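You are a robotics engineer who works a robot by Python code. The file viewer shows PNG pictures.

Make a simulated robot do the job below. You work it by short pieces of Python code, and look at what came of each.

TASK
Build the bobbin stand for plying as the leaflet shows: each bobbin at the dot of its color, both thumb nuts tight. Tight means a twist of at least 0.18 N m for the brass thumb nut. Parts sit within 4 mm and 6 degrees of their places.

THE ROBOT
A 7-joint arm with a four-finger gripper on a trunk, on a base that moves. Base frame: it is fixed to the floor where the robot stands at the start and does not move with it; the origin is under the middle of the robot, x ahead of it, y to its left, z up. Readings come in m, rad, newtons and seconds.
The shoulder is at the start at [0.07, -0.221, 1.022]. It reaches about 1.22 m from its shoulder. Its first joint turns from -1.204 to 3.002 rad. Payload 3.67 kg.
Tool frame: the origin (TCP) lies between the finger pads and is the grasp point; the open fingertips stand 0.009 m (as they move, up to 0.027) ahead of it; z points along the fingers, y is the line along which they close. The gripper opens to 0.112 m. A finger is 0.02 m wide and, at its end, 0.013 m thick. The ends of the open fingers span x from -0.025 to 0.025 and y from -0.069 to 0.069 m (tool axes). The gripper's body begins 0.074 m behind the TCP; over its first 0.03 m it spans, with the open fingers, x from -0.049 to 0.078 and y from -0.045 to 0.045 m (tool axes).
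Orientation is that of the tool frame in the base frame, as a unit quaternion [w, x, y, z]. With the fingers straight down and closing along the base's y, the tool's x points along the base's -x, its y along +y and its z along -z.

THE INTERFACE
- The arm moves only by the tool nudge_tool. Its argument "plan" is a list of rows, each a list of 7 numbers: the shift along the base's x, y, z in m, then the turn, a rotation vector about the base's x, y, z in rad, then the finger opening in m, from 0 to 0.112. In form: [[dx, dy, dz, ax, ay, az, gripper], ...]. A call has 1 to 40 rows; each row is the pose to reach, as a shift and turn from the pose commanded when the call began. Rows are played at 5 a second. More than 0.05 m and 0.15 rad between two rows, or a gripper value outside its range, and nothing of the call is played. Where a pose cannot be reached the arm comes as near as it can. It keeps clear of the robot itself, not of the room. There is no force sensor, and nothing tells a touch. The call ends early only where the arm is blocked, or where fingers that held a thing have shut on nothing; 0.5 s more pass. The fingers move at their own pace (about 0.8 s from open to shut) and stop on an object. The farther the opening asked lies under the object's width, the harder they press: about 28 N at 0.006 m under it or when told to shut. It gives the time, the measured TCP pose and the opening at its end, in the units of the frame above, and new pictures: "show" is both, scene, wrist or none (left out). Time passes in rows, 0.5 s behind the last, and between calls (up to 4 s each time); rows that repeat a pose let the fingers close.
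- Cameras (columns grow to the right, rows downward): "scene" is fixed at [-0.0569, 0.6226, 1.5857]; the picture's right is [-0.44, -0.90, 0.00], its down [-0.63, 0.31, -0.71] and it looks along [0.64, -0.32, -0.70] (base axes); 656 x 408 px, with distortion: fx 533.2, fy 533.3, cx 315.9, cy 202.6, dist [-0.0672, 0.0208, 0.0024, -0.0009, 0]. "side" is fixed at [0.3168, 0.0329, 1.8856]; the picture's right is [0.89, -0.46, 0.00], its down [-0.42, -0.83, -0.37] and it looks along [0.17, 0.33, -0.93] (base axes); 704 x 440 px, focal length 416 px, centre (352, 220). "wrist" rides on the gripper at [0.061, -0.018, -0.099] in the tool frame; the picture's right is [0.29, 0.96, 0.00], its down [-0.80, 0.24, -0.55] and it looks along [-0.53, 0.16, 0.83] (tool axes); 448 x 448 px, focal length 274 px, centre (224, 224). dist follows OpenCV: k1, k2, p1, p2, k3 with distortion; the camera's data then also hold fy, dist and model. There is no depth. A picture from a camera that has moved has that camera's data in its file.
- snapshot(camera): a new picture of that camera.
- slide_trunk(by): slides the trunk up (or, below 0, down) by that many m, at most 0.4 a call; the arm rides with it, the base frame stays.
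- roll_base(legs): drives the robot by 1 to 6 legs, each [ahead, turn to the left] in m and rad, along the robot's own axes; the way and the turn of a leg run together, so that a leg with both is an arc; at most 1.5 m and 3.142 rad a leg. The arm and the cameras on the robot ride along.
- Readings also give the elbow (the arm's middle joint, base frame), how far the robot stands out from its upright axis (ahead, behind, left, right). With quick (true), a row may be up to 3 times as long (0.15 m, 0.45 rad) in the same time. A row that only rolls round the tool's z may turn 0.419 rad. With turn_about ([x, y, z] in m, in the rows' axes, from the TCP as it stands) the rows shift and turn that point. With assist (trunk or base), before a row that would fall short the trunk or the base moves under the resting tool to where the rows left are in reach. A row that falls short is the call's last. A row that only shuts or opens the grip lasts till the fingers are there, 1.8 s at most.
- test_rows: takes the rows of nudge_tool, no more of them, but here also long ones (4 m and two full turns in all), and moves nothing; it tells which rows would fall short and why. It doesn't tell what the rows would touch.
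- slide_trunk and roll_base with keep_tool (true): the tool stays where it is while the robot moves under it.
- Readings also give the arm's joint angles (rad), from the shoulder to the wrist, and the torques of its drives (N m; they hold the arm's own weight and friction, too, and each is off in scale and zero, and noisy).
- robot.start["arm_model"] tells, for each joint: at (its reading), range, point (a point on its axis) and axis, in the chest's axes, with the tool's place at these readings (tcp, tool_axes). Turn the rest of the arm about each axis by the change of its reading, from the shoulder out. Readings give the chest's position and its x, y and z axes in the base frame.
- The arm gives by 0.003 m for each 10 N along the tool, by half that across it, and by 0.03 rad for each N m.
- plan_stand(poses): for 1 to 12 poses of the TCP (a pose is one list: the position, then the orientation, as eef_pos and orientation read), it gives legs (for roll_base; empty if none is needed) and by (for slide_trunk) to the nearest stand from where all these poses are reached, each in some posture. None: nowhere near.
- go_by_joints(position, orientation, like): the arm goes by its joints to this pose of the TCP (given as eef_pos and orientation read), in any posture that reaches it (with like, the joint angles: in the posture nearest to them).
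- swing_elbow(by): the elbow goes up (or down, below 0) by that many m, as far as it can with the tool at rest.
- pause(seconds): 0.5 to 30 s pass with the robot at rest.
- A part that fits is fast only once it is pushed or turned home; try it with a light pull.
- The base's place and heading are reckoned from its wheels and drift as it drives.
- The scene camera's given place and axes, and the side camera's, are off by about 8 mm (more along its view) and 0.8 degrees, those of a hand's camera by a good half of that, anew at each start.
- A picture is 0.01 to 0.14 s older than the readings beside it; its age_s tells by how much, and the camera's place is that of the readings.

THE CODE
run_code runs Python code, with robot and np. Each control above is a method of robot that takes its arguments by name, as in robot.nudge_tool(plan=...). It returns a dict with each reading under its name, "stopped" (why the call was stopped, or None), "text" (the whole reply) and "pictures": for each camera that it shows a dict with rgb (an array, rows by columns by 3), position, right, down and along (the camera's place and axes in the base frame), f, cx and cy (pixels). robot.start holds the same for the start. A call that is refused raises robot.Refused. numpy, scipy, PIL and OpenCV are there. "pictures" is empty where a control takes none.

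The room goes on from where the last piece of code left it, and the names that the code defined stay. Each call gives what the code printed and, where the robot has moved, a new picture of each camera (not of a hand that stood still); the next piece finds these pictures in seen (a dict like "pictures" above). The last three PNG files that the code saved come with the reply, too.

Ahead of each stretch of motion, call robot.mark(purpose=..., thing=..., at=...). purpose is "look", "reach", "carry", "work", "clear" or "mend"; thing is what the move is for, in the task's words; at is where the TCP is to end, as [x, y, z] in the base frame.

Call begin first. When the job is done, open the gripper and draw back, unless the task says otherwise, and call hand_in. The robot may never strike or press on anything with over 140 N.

Request:
begin()

```text
The code runs in /workdir/runs/start0.
clock: 0.0
eef_pos: [0.5837, -0.2149, 1.019]
orientation: [0.001, 0.0, 1.0, 0.0]
width: 0.1122
joint angles: [2.958, -0.171, -0.096, 2.11, 0.241, -0.876, -0.222]
joint torques: [23.66, 4.02, -4.24, -11.76, -0.06, -0.02, 0.32]
elbow: [0.1971, -0.1362, 1.5193]
trunk travel left (down, up): [-0.47, 0.37]
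robot x, y, heading: [-0.0015, -0.0027, 0.0]
stands out: [0.646, 0.28, 0.3, 0.3]
chest position: [0.001, 0.001, 1.0226]
chest axes: [[1.0, 0.0, -0.0001], [0.0, 1.0, 0.0002], [0.0001, -0.0002, 1.0]]
at 0 s; pictures: scene, wrist, side
```

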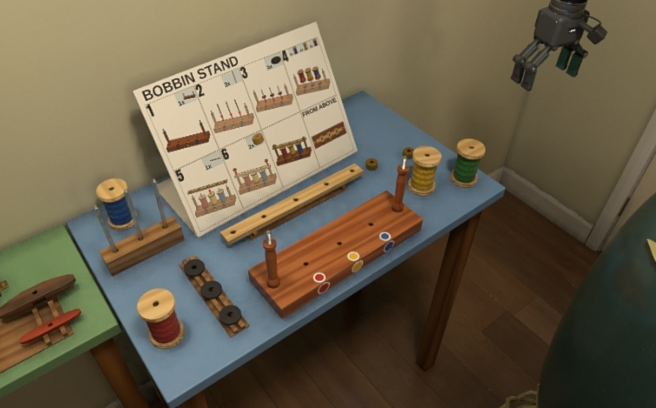

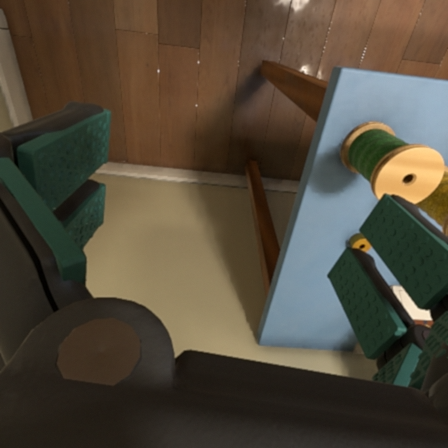

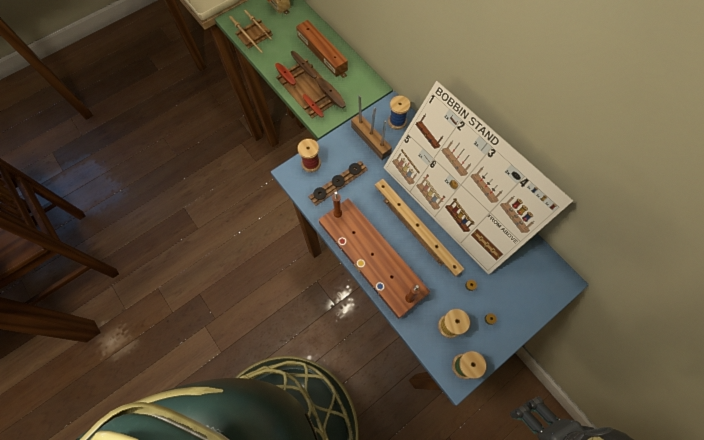

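```python
import cv2, os
from PIL import Image
print(robot.start.keys())
print(robot.start['text'])
print(robot.start['arm_model'])
P0=robot.start['pictures']
for k,v in P0.items():
    print(k,{a:(b if a!='rgb' else b.shape) for a,b in v.items()})
def crop(pic,box,s,name):
    im=Image.fromarray(pic['rgb'] if isinstance(pic,dict) else pic).crop(box)
    im=im.resize((int(im.width*s),int(im.height*s)),Image.LANCZOS); im.save(name)
crop(P0['scene'],(125,10,375,245),5,'a.png')
crop(P0['side'],(375,70,585,285),5,'b.png')
```

```text
dict_keys(['stopped', 'text', 'clock', 'eef_pos', 'orientation', 'width', 'joint angles', 'joint torques', 'elbow', 'trunk travel left (down, up)', 'robot x, y, heading', 'stands out', 'chest position', 'chest axes', 'pictures', 'arm_model'])
clock: 0.0
eef_pos: [0.5837, -0.2149, 1.019]
orientation: [0.001, 0.0, 1.0, 0.0]
width: 0.1122
joint angles: [2.958, -0.171, -0.096, 2.11, 0.241, -0.876, -0.222]
joint torques: [23.66, 4.02, -4.24, -11.76, -0.06, -0.02, 0.32]
elbow: [0.1971, -0.1362, 1.5193]
trunk travel left (down, up): [-0.47, 0.37]
robot x, y, heading: [-0.0015, -0.0027, 0.0]
stands out: [0.646, 0.28, 0.3, 0.3]
chest position: [0.001, 0.001, 1.0226]
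chest axes: [[1.0, 0.0, -0.0001], [0.0, 1.0, 0.0002], [0.0001, -0.0002, 1.0]]
{'at': [2.95886, -0.17034, -0.09669, 2.11063, 0.2412, -0.87668, -0.22096], 'range': [[-1.15192, 2.96706], [-0.40143, 2.56563], [-2.56563, 2.56563], [0.03491, 2.51327], [-2.86234, 2.86234], [-2.00713, 2.00713], [-3.00197, 3.00197]], 'point': [[0.0699, -0.1359, 0.0001], [0.0699, -0.2212, 0.0001], [0.0978, -0.1948, 0.1513], [0.1988, -0.1364, 0.498], [0.3381, -0.1589, 0.4271], [0.583, -0.214, 0.2185], [0.583, -0.214, 0.1635]], 'axis': [[0.0, -1.0, 0.0002], [0.9834, 0.0, -0.1816], [0.179, 0.1698, 0.9691], [0.0644, 0.9809, -0.1838], [0.7502, -0.169, -0.6393], [-0.2197, -0.9756, 0.0], [0.0004, -0.0001, -1.0]], 'slides': [False, False, False, False, False, False, False], 'tcp': [0.5831, -0.214, -0.003], 'tool_axes': [[-1.0, 0.0005, -0.0004], [0.0005, 1.0, -0.0001], [0.0004, -0.0001, -1.0]]}
scene {'position': array([-0.0569,  0.6226,  1.5857]), 'right': array([-0.4438, -0.8961,  0.    ]), 'down': array([-0.6297,  0.3119, -0.7114]), 'along': array([ 0.6375, -0.3158, -0.7027]), 'f': 533.2, 'cx': 315.9, 'cy': 202.6, 'fy': 533.3, 'dist': array([-0.0672,  0.0208,  0.0024, -0.0009,  0.    ]), 'model': 'radial', 'age_s': 0.12, 'rgb': (408, 656, 3)}
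wrist {'position': array([ 0.5212, -0.2322,  1.1182]), 'right': array([-0.2864,  0.9582,  0.0012]), 'down': array([0.798 , 0.2378, 0.5536]), 'along': array([ 0.5302,  0.1594, -0.8328]), 'f': 273.5, 'cx': 224.0, 'cy': 224.0, 'age_s': 0.025, 'rgb': (448, 448, 3)}
side {'position': array([0.3168, 0.0329, 1.8856]), 'right': array([ 0.8895, -0.4569,  0.    ]), 'down': array([-0.4245, -0.8263, -0.3703]), 'along': array([ 0.1692,  0.3294, -0.9289]), 'f': 415.7, 'cx': 352.0, 'cy': 220.0, 'age_s': 0.08, 'rgb': (440, 704, 3)}
at 0 s; pictures: a.png, b.png
```

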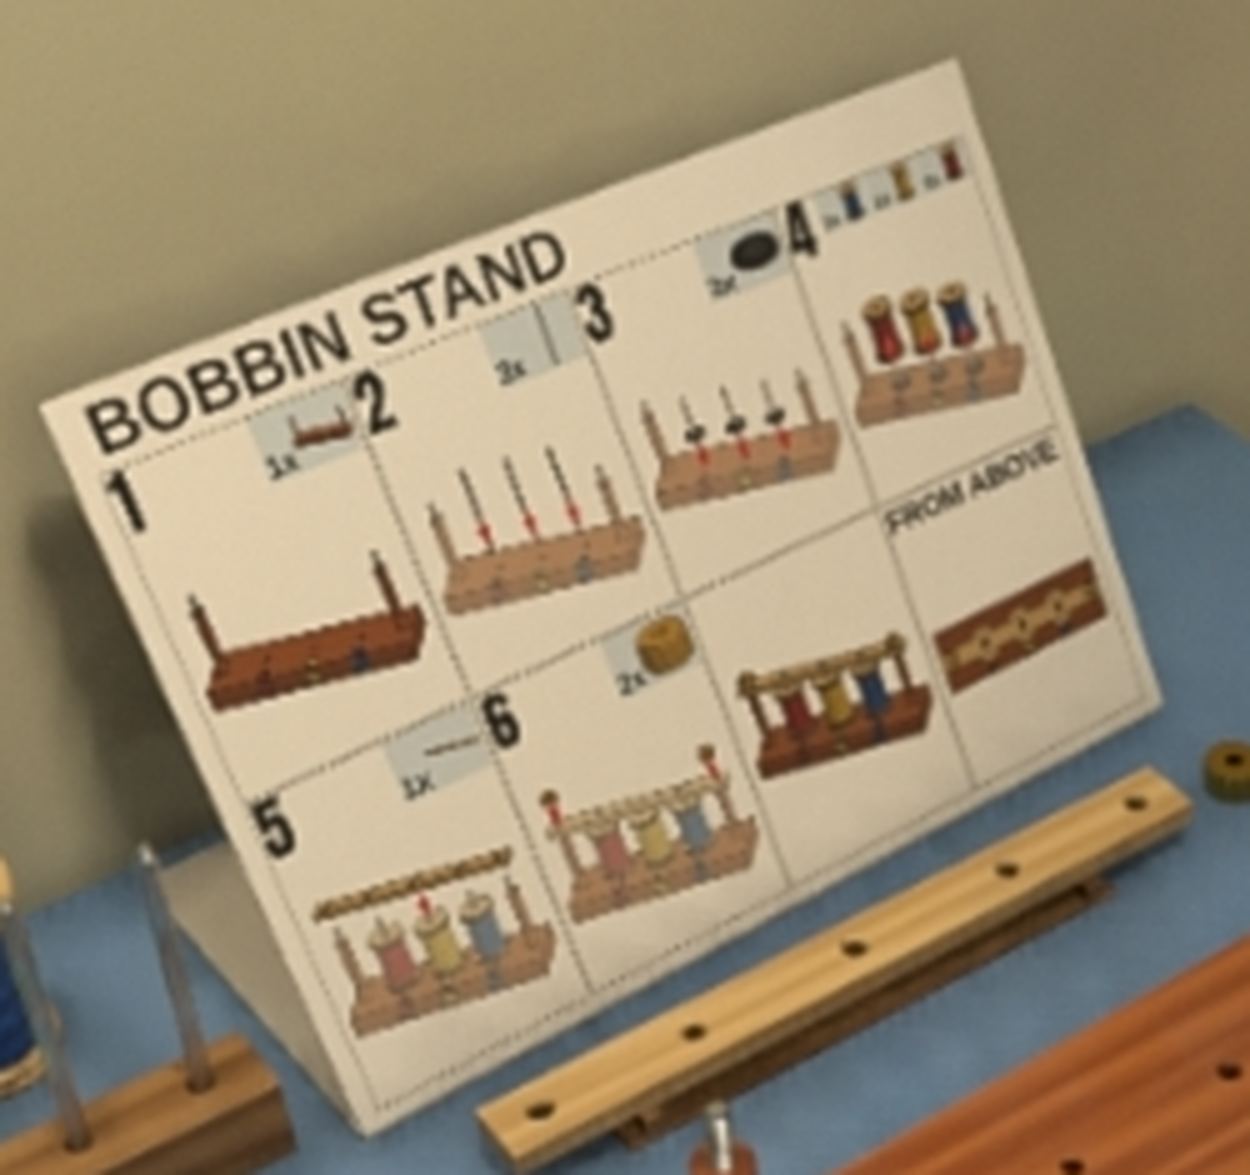

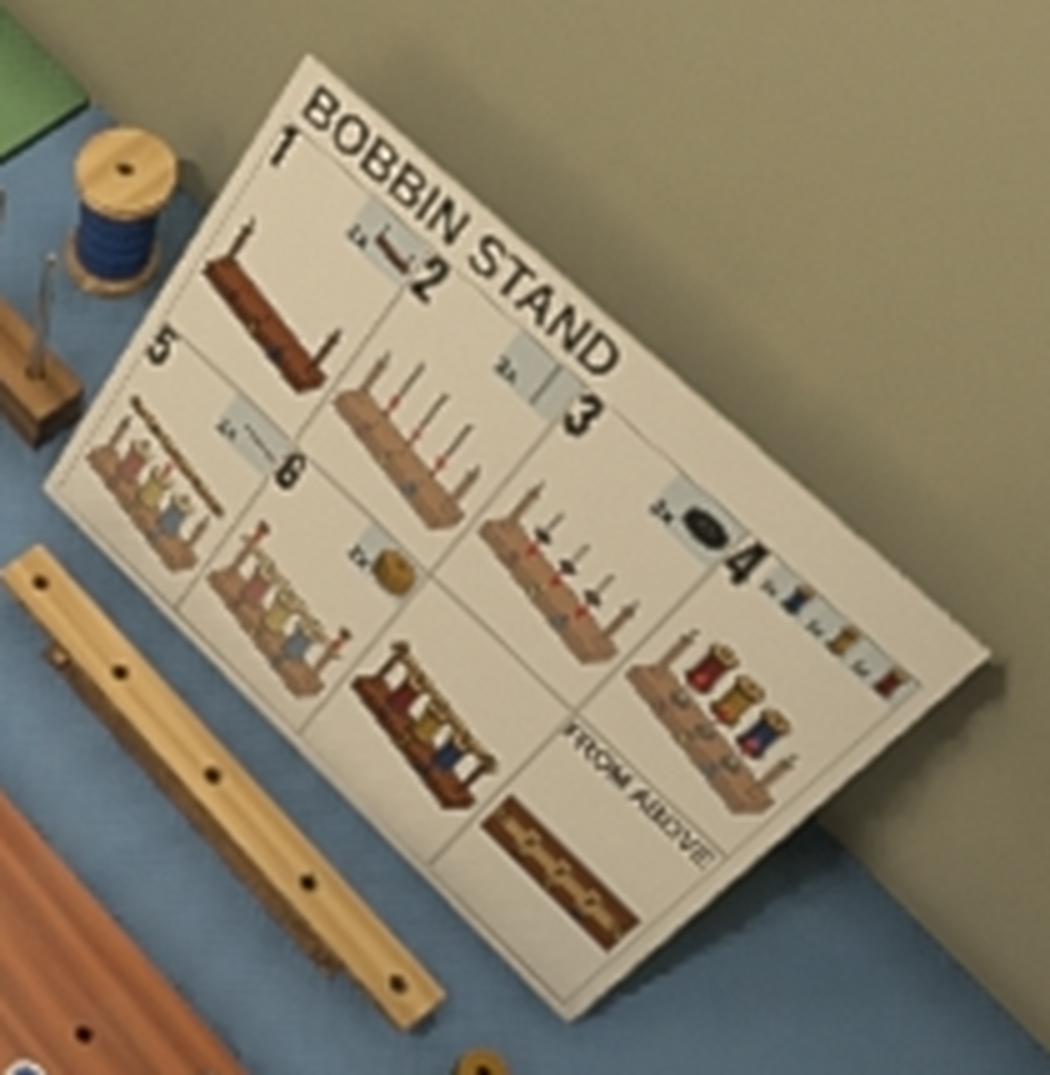

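```python
def snap(cam,n=1):
    ims=[]
    for i in range(n):
        r=robot.snapshot(camera=cam); p=r['pictures'][cam]; ims.append(p['rgb'].astype(float))
    p=dict(p); p['rgb']=np.mean(ims,0).round().astype(np.uint8); p['r']=r
    return p
S0=snap('scene',6); D0=snap('side',6)
print(S0['r']['text'])
crop(S0,(80,160,290,360),5,'a.png')
crop(S0,(215,125,500,325),4.5,'b.png')
crop(D0,(280,85,520,395),4,'c.png')
```

```text
taken
at 0 s; pictures: a.png, b.png, c.png
```

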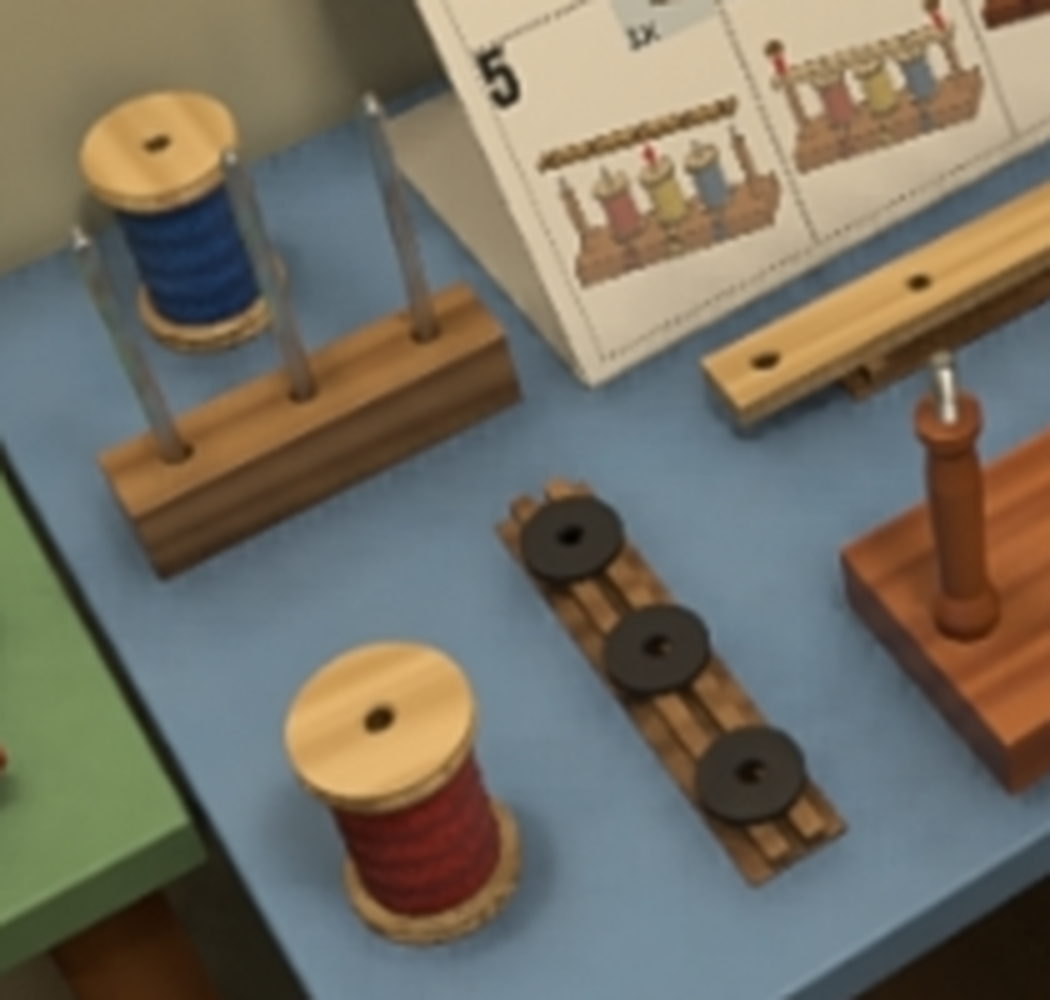

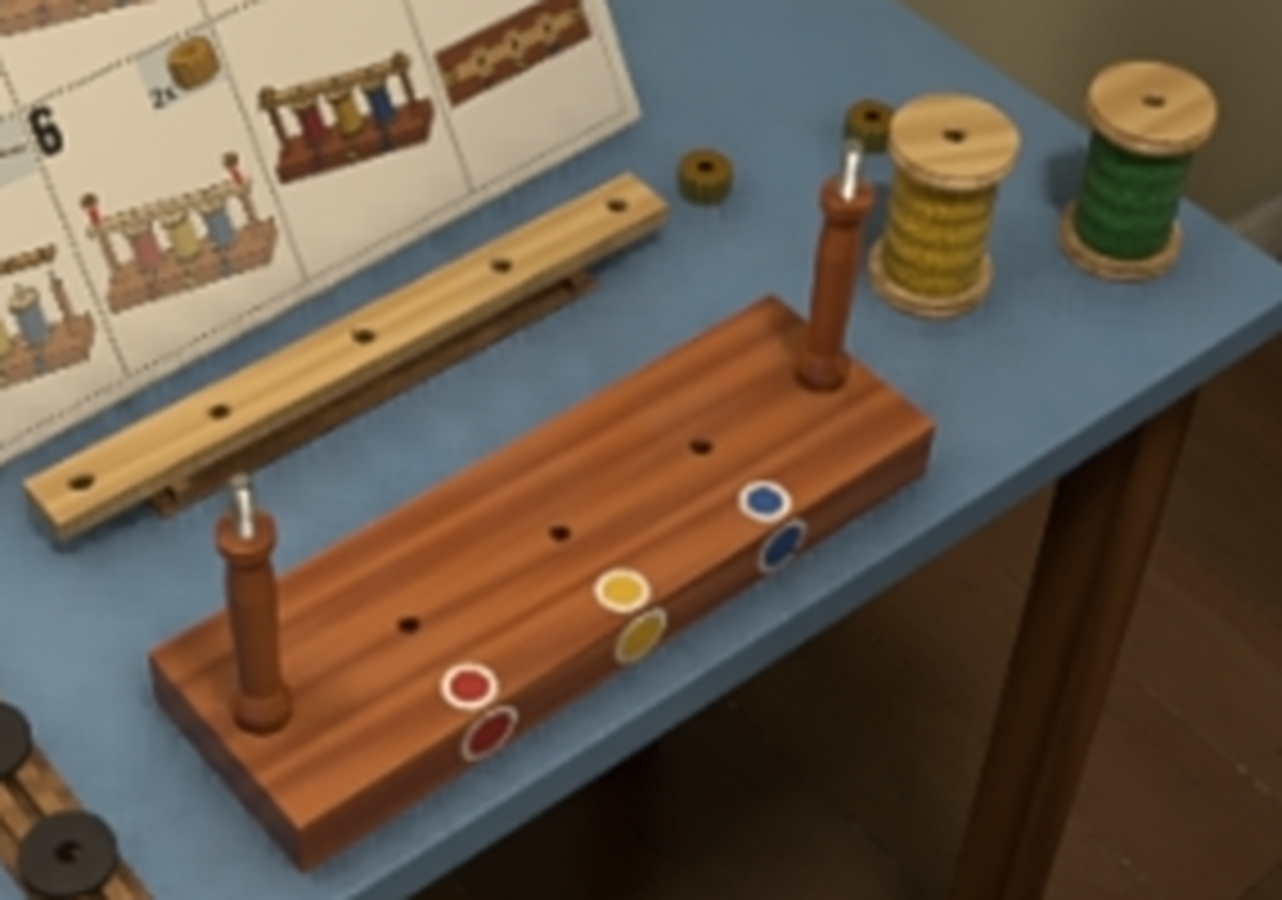

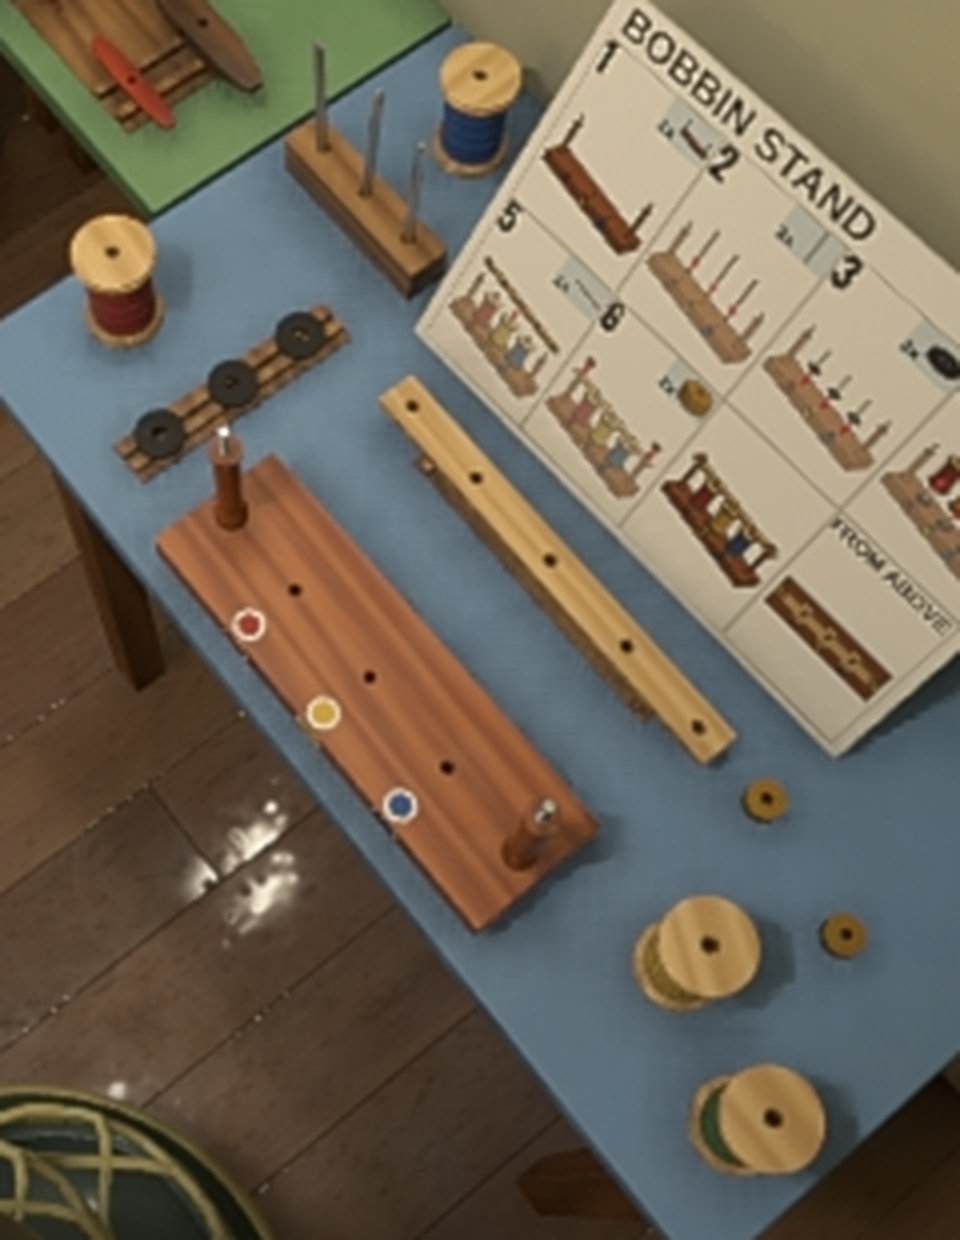

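```python
from scipy.spatial.transform import Rotation as Rot
from scipy.optimize import least_squares
np.set_printoptions(precision=4,suppress=True,linewidth=150)
def camR(p): 
    M=np.array([p['right'],p['down'],p['along']]).T
    u,s,vt=np.linalg.svd(M); return u@vt
def proj(p,X,R=None,t=None):
    R=camR(p) if R is None else R; t=np.array(p['position']) if t is None else t
    X=np.asarray(X,float); c=(X-t)@R
    x=c[...,0]/c[...,2]; y=c[...,1]/c[...,2]
    if 'dist' in p and p['dist'] is not None:
        k1,k2,p1,p2,k3=p['dist']; r2=x*x+y*y; d=1+k1*r2+k2*r2**2+k3*r2**3
        x,y=x*d+2*p1*x*y+p2*(r2+2*x*x), y*d+p1*(r2+2*y*y)+2*p2*x*y
    return np.stack([p['f']*x+p['cx'],p.get('fy',p['f'])*y+p['cy']],-1)
def ray(p,uv,R=None):
    R=camR(p) if R is None else R
    K=np.array([[p['f'],0,p['cx']],[0,p.get('fy',p['f']),p['cy']],[0,0,1]])
    n=cv2.undistortPoints(np.array([[uv]],float),K,np.array(p['dist'],float) if 'dist' in p else None)[0,0]
    d=R@np.array([n[0],n[1],1]); return d/np.linalg.norm(d)
def tri(obs):
    A=np.zeros((3,3));b=np.zeros(3)
    for p,uv in obs:
        d=ray(p,uv);M=np.eye(3)-np.outer(d,d);A+=M;b+=M@p['position']
    X=np.linalg.solve(A,b)
    return X,[proj(p,X)-uv for p,uv in obs]
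def onz(p,uv,z):
    d=ray(p,uv);t=np.array(p['position']);return t+d*(z-t[2])/d[2]
sb=lambda x,y:(215+x/4.5,125+y/4.5); sa=lambda x,y:(80+x/5,160+y/5); dc=lambda x,y:(280+x/4,85+y/4)
C={'H1':(sb(408,625),dc(295,590)),'H2':(sb(560,533),dc(370,677)),'H3':(sb(701,446),dc(447,768)),
'dR':(sb(469,686),dc(249,624)),'dY':(sb(622,591),dc(323,713)),'dB':(sb(765,500),dc(400,805)),
'b0':(sb(81,482),dc(412,406)),'b1':(sb(219,411),dc(476,478)),'b2':(sb(364,336),dc(550,560)),'b3':(sb(501,265),dc(626,646)),'b4':(sb(617,205),dc(698,727)),
'n1':(sb(706,166),dc(766,798)),'n2':(sb(871,115),dc(846,934)),'Y':(sb(954,135),dc(710,945)),'G':(sb(1154,101),dc(773,1118)),
'sL':(sb(240,480),dc(224,432)),'sR':(sb(853,146),dc(549,806)),'B':(sa(157,144),dc(480,75)),'R':(sa(379,719),dc(112,252)),
'w3':(sa(570,537),dc(300,334)),'w2':(sa(657,646),dc(232,383)),'w1':(sa(751,772),dc(159,433)),
't1':(sa(80,236),dc(319,44)),'t2':(sa(229,155),dc(380,91)),'t3':(sa(371,100),dc(421,146)),
'f1':(sa(177,455),dc(323,148)),'f2':(sa(302,392),dc(367,192)),'f3':(sa(425,334),dc(409,239)),
'c1':(sb(150,657),dc(273,454)),'c2':(sb(303,828),dc(157,540)),'c3':(sb(934,425),dc(479,931)),'c4':(sb(772,295),dc(600,827)),
'L1':((125+40/5,10+403/5),(375+307/5,70+54/5)),'L2':((125+955/5,10+58/5),(375+991/5,70+654/5)),'L3':((125+1163/5,10+703/5),(375+570/5,70+1022/5)),'L4':((125+367/5,10+1136/5),(375+44/5,70+488/5)),
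'T1':((504.5,187),(455,404.5)),'T2':((363,91),(588,284))}
for k,(a,b) in C.items():
    X,r=tri([(S0,a),(D0,b)]); print(k,X,np.round(r[0],1),np.round(r[1],1))
```

```text
H1 [0.4952 0.371  0.8324] [-0.6 -0.4] [-0.2  0.5]
H2 [0.511  0.2938 0.8329] [-0.7 -0.4] [-0.2  0.6]
H3 [0.5261 0.217  0.8345] [-0.6 -0.3] [-0.2  0.5]
dR [0.4566 0.3632 0.8334] [-0.7 -0.4] [-0.2  0.5]
dY [0.4719 0.2862 0.8334] [-0.7 -0.4] [-0.2  0.5]
dB [0.4871 0.2093 0.8353] [-0.8 -0.4] [-0.3  0.6]
b0 [0.6347 0.4597 0.8229] [-0.5 -0.3] [-0.1  0.4]
b1 [0.6476 0.3904 0.8228] [-0.5 -0.3] [-0.1  0.4]
b2 [0.662  0.3135 0.8233] [-0.6 -0.3] [-0.2  0.5]
b3 [0.6753 0.2367 0.8248] [-0.6 -0.3] [-0.2  0.5]
b4 [0.6881 0.1673 0.8251] [-0.5 -0.3] [-0.2  0.5]
n1 [0.7049 0.1075 0.8149] [-0.8 -0.4] [-0.3  0.7]
n2 [0.7021 0.0111 0.8148] [-0.6 -0.3] [-0.2  0.6]
Y [0.6005 0.0438 0.8889] [-0.8 -0.4] [-0.3  0.7]
G [ 0.5797 -0.0541  0.8896] [-1.  -0.4] [-0.4  0.9]
sL [0.4816 0.4398 0.9653] [-0.4 -0.2] [-0.1  0.3]
sR [0.5398 0.1488 0.9661] [-0.7 -0.4] [-0.2  0.6]
B [0.7888 0.6464 0.8865] [-0.5 -0.3] [-0.1  0.4]
R [0.4883 0.6351 0.8848] [-0.3 -0.2] [-0.1  0.2]
w3 [0.5932 0.5525 0.8127] [-0.5 -0.3] [-0.1  0.4]
w2 [0.5312 0.5393 0.8133] [-0.5 -0.3] [-0.1  0.3]
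w1 [0.4671 0.5274 0.813 ] [-0.6 -0.3] [-0.1  0.4]
t1 [0.6711 0.6767 0.9554] [-0.5 -0.3] [-0.1  0.4]
t2 [0.6893 0.6229 0.9554] [-0.8 -0.5] [-0.1  0.6]
t3 [0.6922 0.571  0.9573] [-0.6 -0.4] [-0.1  0.4]
f1 [0.6757 0.6744 0.8352] [-0.4 -0.2] [-0.1  0.3]
f2 [0.6867 0.6252 0.8347] [-0.5 -0.3] [-0.1  0.3]
f3 [0.6948 0.5753 0.8351] [-0.4 -0.3] [-0.1  0.3]
c1 [0.5285 0.4689 0.829 ] [-0.6 -0.4] [-0.1  0.4]
c2 [0.4282 0.4472 0.829 ] [-0.9 -0.5] [-0.2  0.6]
c3 [0.4939 0.1179 0.8315] [-0.5 -0.3] [-0.2  0.4]
c4 [0.5942 0.1391 0.8333] [-0.6 -0.3] [-0.2  0.5]
L1 [0.8177 0.5555 1.0652] [-0.3 -0.2] [-0.   0.3]
L2 [0.9107 0.1439 1.0663] [-0.4 -0.3] [-0.2  0.5]
L3 [0.7649 0.1097 0.8045] [-0.8 -0.5] [-0.3  0.8]
L4 [0.6729 0.5214 0.801 ] [-0.8 -0.5] [-0.2  0.6]
T1 [ 0.5149 -0.1166  0.8042] [-0.5 -0.2] [-0.2  0.4]
T2 [ 0.9849 -0.0318  0.7995] [-0.9 -0.5] [-0.4  1. ]
at 0 s; pictures: none, as the robot has not moved
```

```python
W0=snap('wrist',4)
g=lambda im,gm=0.6:(255*(im/255.)**gm).astype(np.uint8)
crop(g(W0['rgb']),(0,0,448,448),2.5,'a.png')
crop(g(S0['rgb']),(490,0,630,110),8,'b.png')
crop(g(D0['rgb']),(495,380,635,440),8,'c.png')
```

```text
at 0 s; pictures: a.png, b.png, c.png
```

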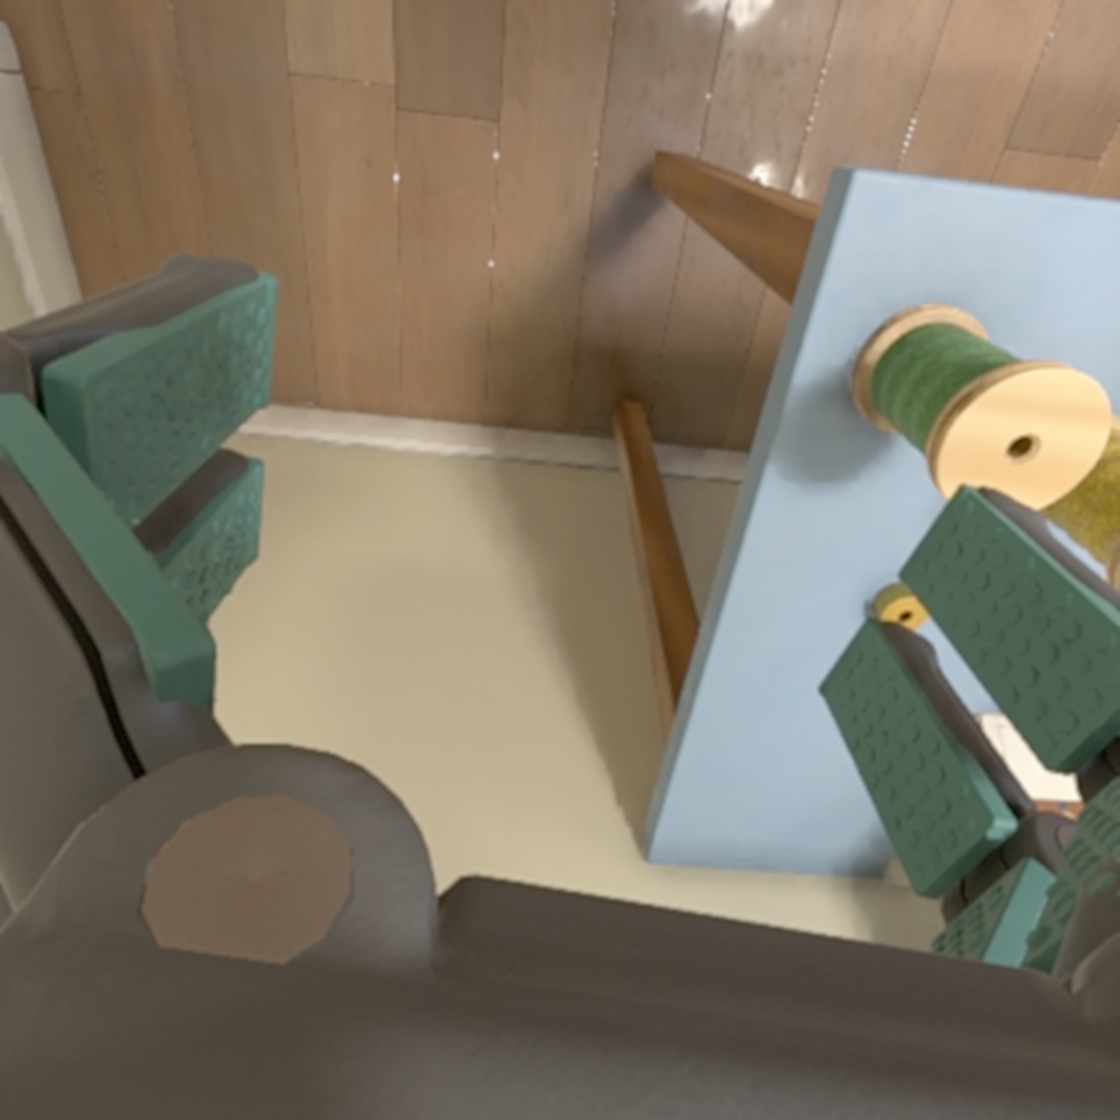

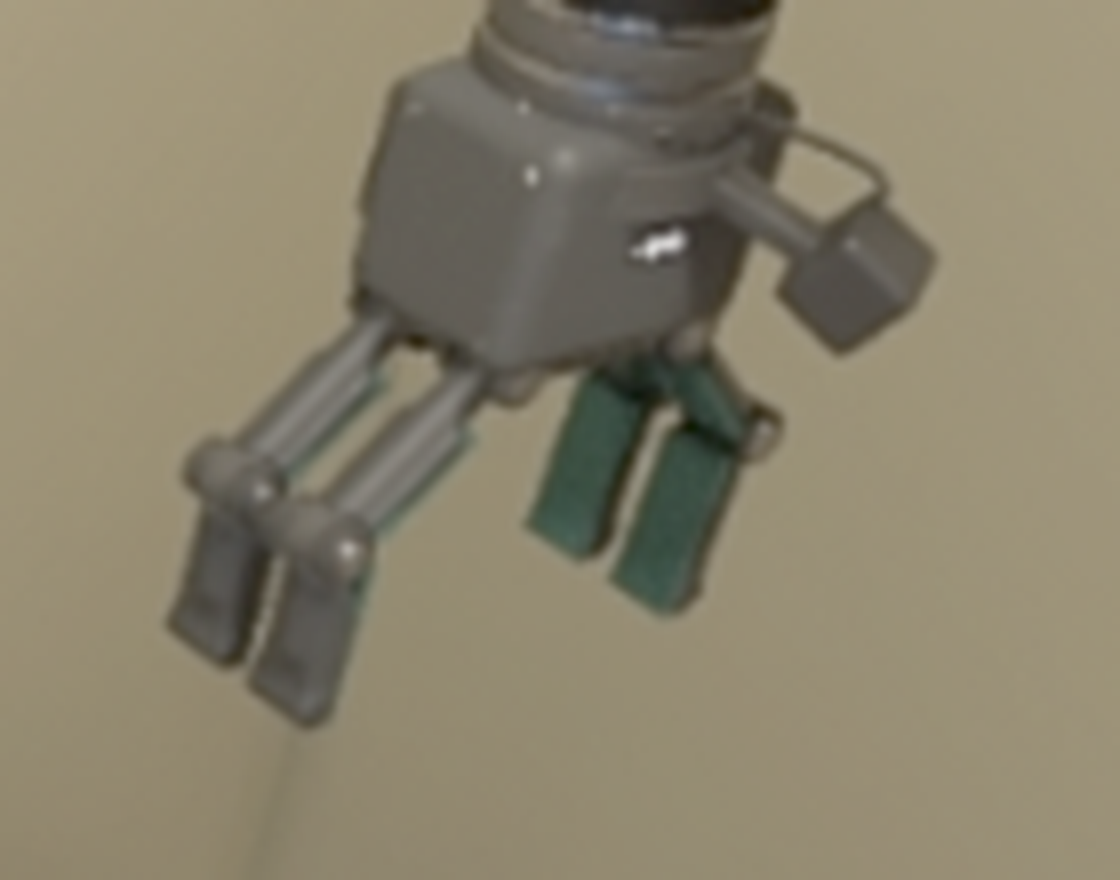

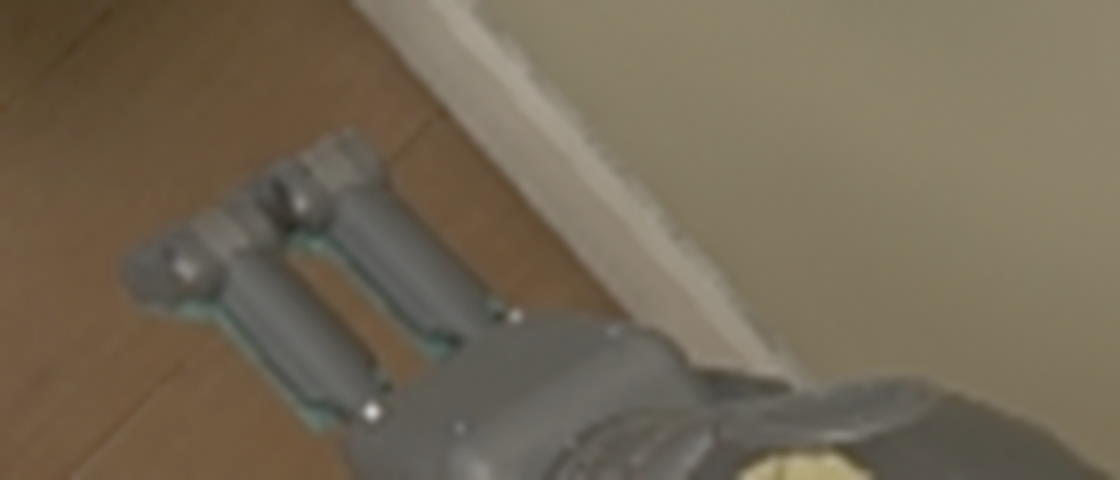

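```python
AM=robot.start['arm_model']
q0=np.array(AM['at']);PT=np.array(AM['point']);AX=np.array(AM['axis']);RG=np.array(AM['range'])
def fk(q,full=False):
    R=np.eye(3);t=np.zeros(3);pts=[];axs=[]
    for i in range(7):
        pts.append(R@PT[i]+t);axs.append(R@AX[i])
        Ri=Rot.from_rotvec(AX[i]/np.linalg.norm(AX[i])*(q[i]-q0[i])).as_matrix()
        t=t+R@(PT[i]-Ri@PT[i]);R=R@Ri
    p=R@np.array(AM['tcp'])+t;Rt=R@np.array(AM['tool_axes']).T
    return (p,Rt,np.array(pts),np.array(axs)) if full else (p,Rt)
RD=np.diag([-1.,1,-1])
def Rz(deg): return Rot.from_euler('z',deg,degrees=True).as_matrix()
def down(deg): return Rz(deg)@RD
def quat(R): 
    q=Rot.from_matrix(R).as_quat(); return [q[3],q[0],q[1],q[2]]
def q2R(q): return Rot.from_quat([q[1],q[2],q[3],q[0]]).as_matrix()
for e in [0.035,0.3,0.6,1,2.3,2.51]:
    q=q0.copy();q[3]=e;_,_,pts,_=fk(q,True);print(e,np.linalg.norm(pts[5]-pts[1]))
poses=[([0.68,0.675,0.94],11),([0.68,0.675,1.12],11),([0.789,0.646,0.88],101),([0.789,0.646,1.08],101),([0.488,0.635,0.88],101),([0.467,0.527,0.83],11),([0.6,0.044,0.88],101),([0.526,0.217,0.92],101),([0.54,0.149,0.98],11),([0.702,0.011,0.83],11),([0.662,0.3135,0.83],101),([0.482,0.44,0.98],11)]
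r=robot.plan_stand(poses=[list(p)+quat(down(a)) for p,a in poses]);print(r['text'])
# room: walls
for uv in [(500,168),(592,225)]: print('wall',onz(S0,uv,0.1))
for uv in [(32,120),(125,162),(295,182)]: print('wall',onz(W0,uv,0))
print(onz(S0,(172,404),0.8),onz(D0,(272,172),0.8),onz(D0,(118,272),0),onz(D0,(100,330),0))
```

```text
0.035 1.0011145731232103
0.3 0.9997104010143698
0.6 0.9770185106948711
1 0.912851508615823
2.3 0.4766660077289231
2.51 0.3820136269764963
legs: [[0.0, 1.374], [0.3824, 0.0], [0.0, -1.374]]
by: 0.0
wall [ 1.1305 -0.8465  0.1   ]
wall [ 0.7073 -0.9497  0.1   ]
wall [ 0.9793 -0.8786  0.    ]
wall [ 1.0495 -0.5136  0.    ]
wall [0.9274 0.2208 0.    ]
[0.3612 0.661  0.8   ] [0.3744 0.661  0.8   ] [-0.4268  0.9672  0.    ] [-0.5689  0.7449  0.    ]
at 0 s; pictures: scene, wrist, side
```

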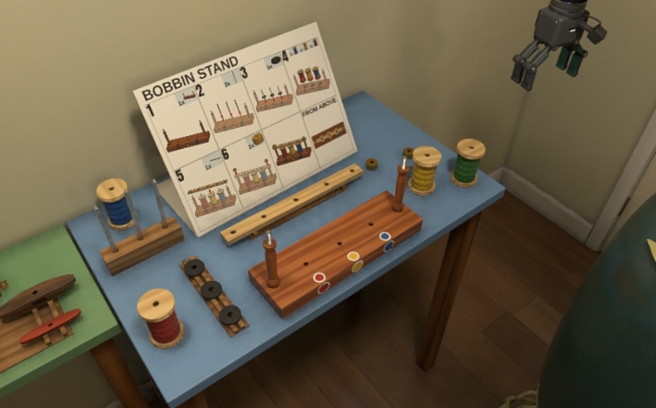

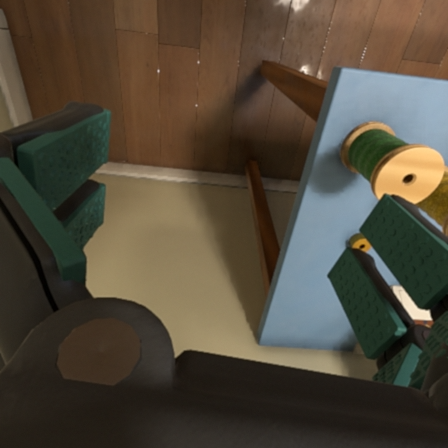

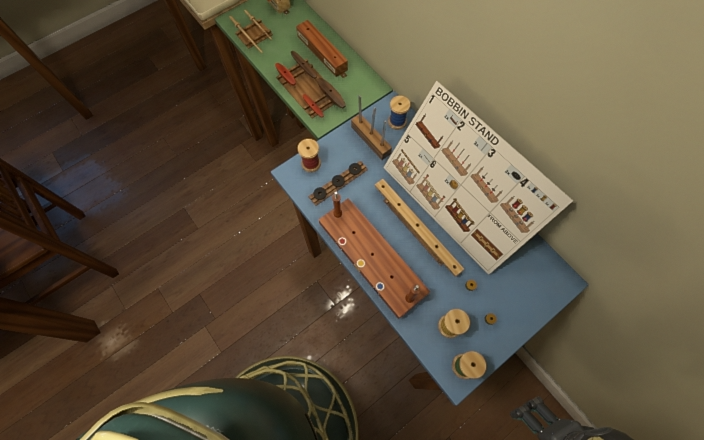

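```python
def ik(p,R,base,zc,qi,w=0.02):
    Rb=Rz(base[2]);c=np.array([base[0],base[1],zc])
    pl=Rb.T@(np.array(p)-c);Rl=Rb.T@R
    def f(q):
        a,b=fk(q);return np.r_[(a-pl)*10,Rot.from_matrix(b@Rl.T).as_rotvec()*3,w*(q-qi)*np.array([1,1,1,.1,.3,.3,.05])]
    s=least_squares(f,np.clip(qi,RG[:,0]+.06,RG[:,1]-.06),bounds=(RG[:,0]+.05,RG[:,1]-.05))
    a,b,pts,_=fk(s.x,True)
    return s.x,np.linalg.norm(a-pl),Rb@pts[3]+c,np.linalg.norm(pts[5]-pts[1])
for base,zc in [((0,0,47),1.022),((0,0,47),1.1),((-0.02,0.12,35),1.1)]:
    print(base,zc)
    for p,a in poses:
        q,e,el,d=ik(p,down(a),base,zc,q0);print(p,np.round(q,2),round(e,4),np.round(el,2),round(d,3))
```

```text
(0, 0, 47) 1.022
[0.68, 0.675, 0.94] [ 2.21 -0.25 -0.04  0.98  0.19 -1.22  0.74] 0.0 [0.41 0.3  1.29] 0.917
[0.68, 0.675, 1.12] [ 2.27 -0.23 -0.06  0.73  0.19 -1.54  0.76] 0.0 [0.41 0.28 1.32] 0.961
[0.789, 0.646, 0.88] [ 2.04 -0.13 -0.09  0.81  0.15 -1.24 -0.91] 0.0 [0.49 0.29 1.22] 0.948
[0.789, 0.646, 1.08] [ 2.11 -0.11 -0.1   0.52  0.14 -1.59 -0.89] 0.0 [0.48 0.28 1.26] 0.985
[0.488, 0.635, 0.88] [ 2.44 -0.35  0.19  1.48  0.17 -0.91 -0.68] 0.0 [0.31 0.28 1.37] 0.79
[0.467, 0.527, 0.83] [ 2.53 -0.35  0.18  1.8   0.28 -0.69  0.76] 0.0 [0.28 0.25 1.4 ] 0.678
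[0.6, 0.044, 0.88] [ 2.88  0.06 -0.48  2.42  0.17 -0.47 -1.57] 0.0 [ 0.36 -0.01  1.51] 0.424
[0.526, 0.217, 0.92] [ 2.91 -0.15 -0.12  2.33  0.3  -0.61 -1.27] 0.0 [0.26 0.06 1.51] 0.463
[0.54, 0.149, 0.98] [ 2.92 -0.35 -0.42  2.33  0.57 -0.85 -0.15] 0.0148 [0.19 0.12 1.5 ] 0.461
[0.702, 0.011, 0.83] [ 2.72  0.21 -0.57  2.23  0.14 -0.44 -0.1 ] 0.0 [ 0.46 -0.02  1.47] 0.506
[0.662, 0.3135, 0.83] [ 2.54 -0.07 -0.15  1.97  0.25 -0.59 -1.24] 0.0 [0.41 0.16 1.43] 0.614
[0.482, 0.44, 0.98] [ 2.83 -0.32  0.1   1.93  0.35 -0.88  0.6 ] 0.0 [0.22 0.15 1.48] 0.631
(0, 0, 47) 1.1
[0.68, 0.675, 0.94] [ 2.14 -0.25 -0.04  1.02  0.19 -1.11  0.74] 0.0 [0.42 0.31 1.34] 0.909
[0.68, 0.675, 1.12] [ 2.26 -0.24 -0.05  0.87  0.2  -1.39  0.75] 0.0 [0.4  0.29 1.39] 0.938
[0.789, 0.646, 0.88] [ 1.97 -0.13 -0.08  0.83  0.14 -1.14 -0.91] 0.0 [0.49 0.3  1.27] 0.944
[0.789, 0.646, 1.08] [ 2.11 -0.12 -0.09  0.69  0.14 -1.42 -0.9 ] 0.0 [0.48 0.28 1.34] 0.966
[0.488, 0.635, 0.88] [ 2.34 -0.35  0.19  1.49  0.13 -0.8  -0.65] 0.0 [0.33 0.3  1.41] 0.786
[0.467, 0.527, 0.83] [ 2.41 -0.35  0.18  1.8   0.25 -0.57  0.79] 0.0 [0.31 0.28 1.44] 0.679
[0.6, 0.044, 0.88] [ 2.71  0.13 -0.46  2.44  0.28 -0.28 -1.68] 0.0 [0.44 0.02 1.55] 0.416
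[0.526, 0.217, 0.92] [ 2.75 -0.12 -0.1   2.36  0.38 -0.43 -1.34] 0.0 [0.32 0.11 1.56] 0.45
[0.54, 0.149, 0.98] [ 2.91 -0.09 -0.24  2.41  0.28 -0.54  0.18] 0.0 [0.29 0.04 1.6 ] 0.426
[0.702, 0.011, 0.83] [ 2.57  0.28 -0.53  2.23  0.26 -0.3  -0.21] 0.0 [0.53 0.   1.5 ] 0.507
[0.662, 0.3135, 0.83] [ 2.41 -0.05 -0.14  1.97  0.3  -0.47 -1.28] 0.0 [0.45 0.19 1.46] 0.615
[0.482, 0.44, 0.98] [ 2.72 -0.33  0.11  1.97  0.38 -0.74  0.58] 0.0 [0.24 0.19 1.53] 0.613
(-0.02, 0.12, 35) 1.1
[0.68, 0.675, 0.94] [ 2.25 -0.35  0.05  1.19  0.21 -1.03  0.62] 0.0 [0.39 0.36 1.38] 0.869
[0.68, 0.675, 1.12] [ 2.39 -0.35  0.01  1.06  0.26 -1.31  0.6 ] 0.0 [0.36 0.33 1.43] 0.899
[0.789, 0.646, 0.88] [ 2.06 -0.25 -0.04  0.99  0.18 -1.06 -1.03] 0.0 [0.47 0.35 1.3 ] 0.914
[0.789, 0.646, 1.08] [ 2.22 -0.24 -0.05  0.88  0.19 -1.34 -1.03] 0.0 [0.44 0.32 1.38] 0.936
[0.488, 0.635, 0.88] [ 2.43 -0.35  0.37  1.65  0.01 -0.71 -0.66] 0.0 [0.34 0.33 1.44] 0.732
[0.467, 0.527, 0.83] [ 2.48 -0.35  0.31  1.94  0.15 -0.48  0.74] 0.0 [0.32 0.32 1.46] 0.628
[0.6, 0.044, 0.88] [ 2.69  0.14 -0.45  2.38  0.26 -0.31 -1.86] 0.0 [0.42 0.05 1.55] 0.441
[0.526, 0.217, 0.92] [ 2.77 -0.13 -0.1   2.39  0.39 -0.41 -1.55] 0.0 [0.31 0.16 1.57] 0.435
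[0.54, 0.149, 0.98] [ 2.91 -0.09 -0.24  2.42  0.27 -0.53 -0.04] 0.0 [0.27 0.1  1.6 ] 0.425
[0.702, 0.011, 0.83] [ 2.54  0.27 -0.49  2.15  0.23 -0.35 -0.34] 0.0 [0.51 0.03 1.49] 0.541
[0.662, 0.3135, 0.83] [ 2.43 -0.1  -0.1   2.    0.33 -0.45 -1.46] 0.0 [0.44 0.23 1.47] 0.602
[0.482, 0.44, 0.98] [ 2.81 -0.35  0.2   2.08  0.41 -0.7   0.4 ] 0.0 [0.21 0.24 1.55] 0.569
at 0 s; pictures: none, as the robot has not moved
```

```python
robot.mark(purpose="reach",thing="spindle",at=[0.56,0.275,1.10])
r=robot.slide_trunk(by=0.08)
r=robot.roll_base(legs=[[0,0.81]]);print(r['text'])
LAST=r
```

```text
clock: 4.1
eef_pos: [0.5576, 0.2776, 1.0987]
orientation: [0.0, -0.396, 0.918, -0.001]
width: 0.1122
joint angles: [2.958, -0.171, -0.098, 2.11, 0.243, -0.878, -0.222]
joint torques: [25.03, 4.74, -5.17, -10.78, 0.21, 0.07, 0.29]
elbow: [0.2344, 0.0519, 1.6]
trunk travel left (down, up): [-0.55, 0.29]
robot x, y, heading: [-0.0019, -0.0003, 0.818]
stands out: [0.646, 0.28, 0.3, 0.3]
chest position: [-0.0003, -0.0006, 1.1019]
chest axes: [[0.6868, 0.7268, -0.0001], [-0.7268, 0.6868, 0.0004], [0.0004, -0.0002, 1.0]]
at 4 s; pictures: scene, wrist, side
```

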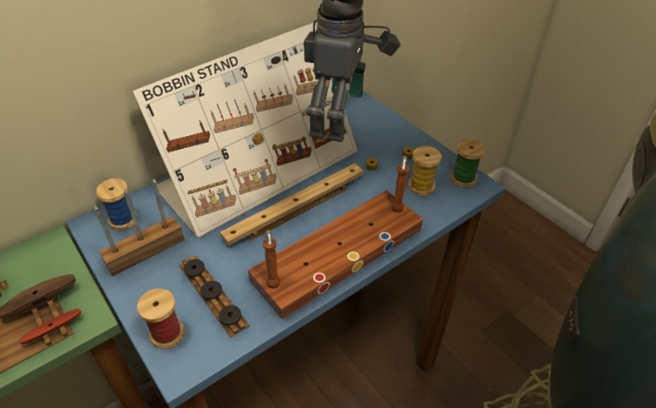

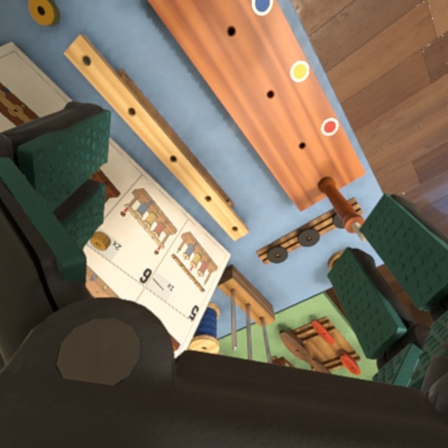

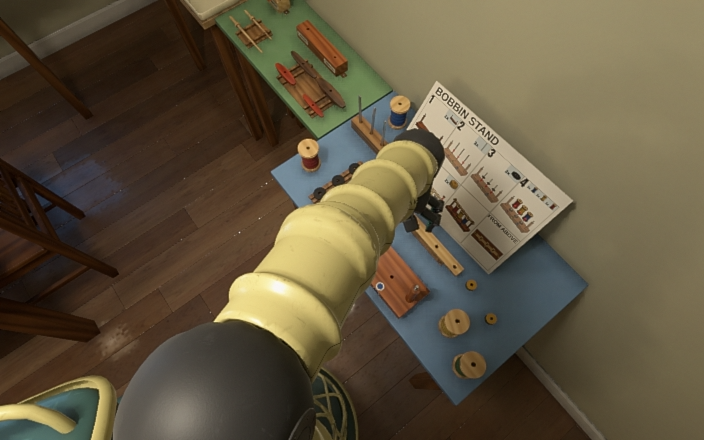

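```python
W1=snap('wrist',4); S1=snap('scene',4)
print(W1['r'].keys())
for i in range(2):
    p=robot.snapshot(camera='wrist')['pictures']['wrist'];print({a:b for a,b in p.items() if a!='rgb'})
print({a:b for a,b in seen['wrist'].items() if a!='rgb'})
print(LAST['eef_pos'],LAST['orientation'],LAST['joint angles'])
for W,r in [(W0,robot.start),(W1,LAST)]:
    R=q2R(r['orientation']);print(R.T@(W['position']-r['eef_pos']),'\n',(R.T@camR(W)).T)
X0={k:tri([(S0,a),(D0,b)])[0] for k,(a,b) in C.items()}
from PIL import ImageDraw
def show(pic,pts,box,s,name,gm=1.0,label=True,rad=3):
    im=Image.fromarray(g(pic['rgb'],gm)).crop(box);im=im.resize((int(im.width*s),int(im.height*s)),Image.BICUBIC);d=ImageDraw.Draw(im)
    for k,uv in pts.items():
        uv=np.asarray(uv)
        if uv.ndim==2:
            d.line([((a-box[0])*s,(b-box[1])*s) for a,b in uv],fill=(0,255,255),width=1);continue
        x,y=(uv[0]-box[0])*s,(uv[1]-box[1])*s
        d.line([x-rad,y,x+rad,y],fill=(255,0,255));d.line([x,y-rad,x,y+rad],fill=(255,0,255))
        if label:d.text((x+6,y+4),k,fill=(255,255,255))
    if name: im.save(name)
    return im
show(W1,{k:proj(W1,X) for k,X in X0.items()},(0,0,448,448),3,'a.png')
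```

```text
dict_keys(['stopped', 'text', 'taken', 'pictures'])
{'position': array([0.5279, 0.2209, 1.1983]), 'right': array([-0.8938,  0.4486,  0.    ]), 'down': array([0.3733, 0.7437, 0.5546]), 'along': array([ 0.2488,  0.4957, -0.8321]), 'f': 273.5, 'cx': 224.0, 'cy': 224.0, 'age_s': 0.048}
{'position': array([0.5279, 0.2209, 1.1983]), 'right': array([-0.8938,  0.4486,  0.    ]), 'down': array([0.3733, 0.7437, 0.5546]), 'along': array([ 0.2488,  0.4957, -0.8321]), 'f': 273.5, 'cx': 224.0, 'cy': 224.0, 'age_s': 0.048}
{'position': array([0.5279, 0.2209, 1.1983]), 'right': array([-0.8938,  0.4486,  0.    ]), 'down': array([0.3733, 0.7437, 0.5546]), 'along': array([ 0.2488,  0.4957, -0.8321]), 'f': 273.5, 'cx': 224.0, 'cy': 224.0, 'age_s': 0.048}
[0.5576, 0.2776, 1.0987] [0.0, -0.396, 0.918, -0.001] [2.958, -0.171, -0.098, 2.11, 0.243, -0.878, -0.222]
[ 0.0623 -0.0173 -0.0993] 
 [[ 0.2863  0.9581 -0.0017]
 [-0.7992  0.2378 -0.552 ]
 [-0.5285  0.1595  0.8338]]
[ 0.0617 -0.0175 -0.0995] 
 [[ 0.287   0.9579 -0.0015]
 [-0.7967  0.2378 -0.5557]
 [-0.5319  0.1607  0.8314]]
at 4 s; pictures: a.png
```

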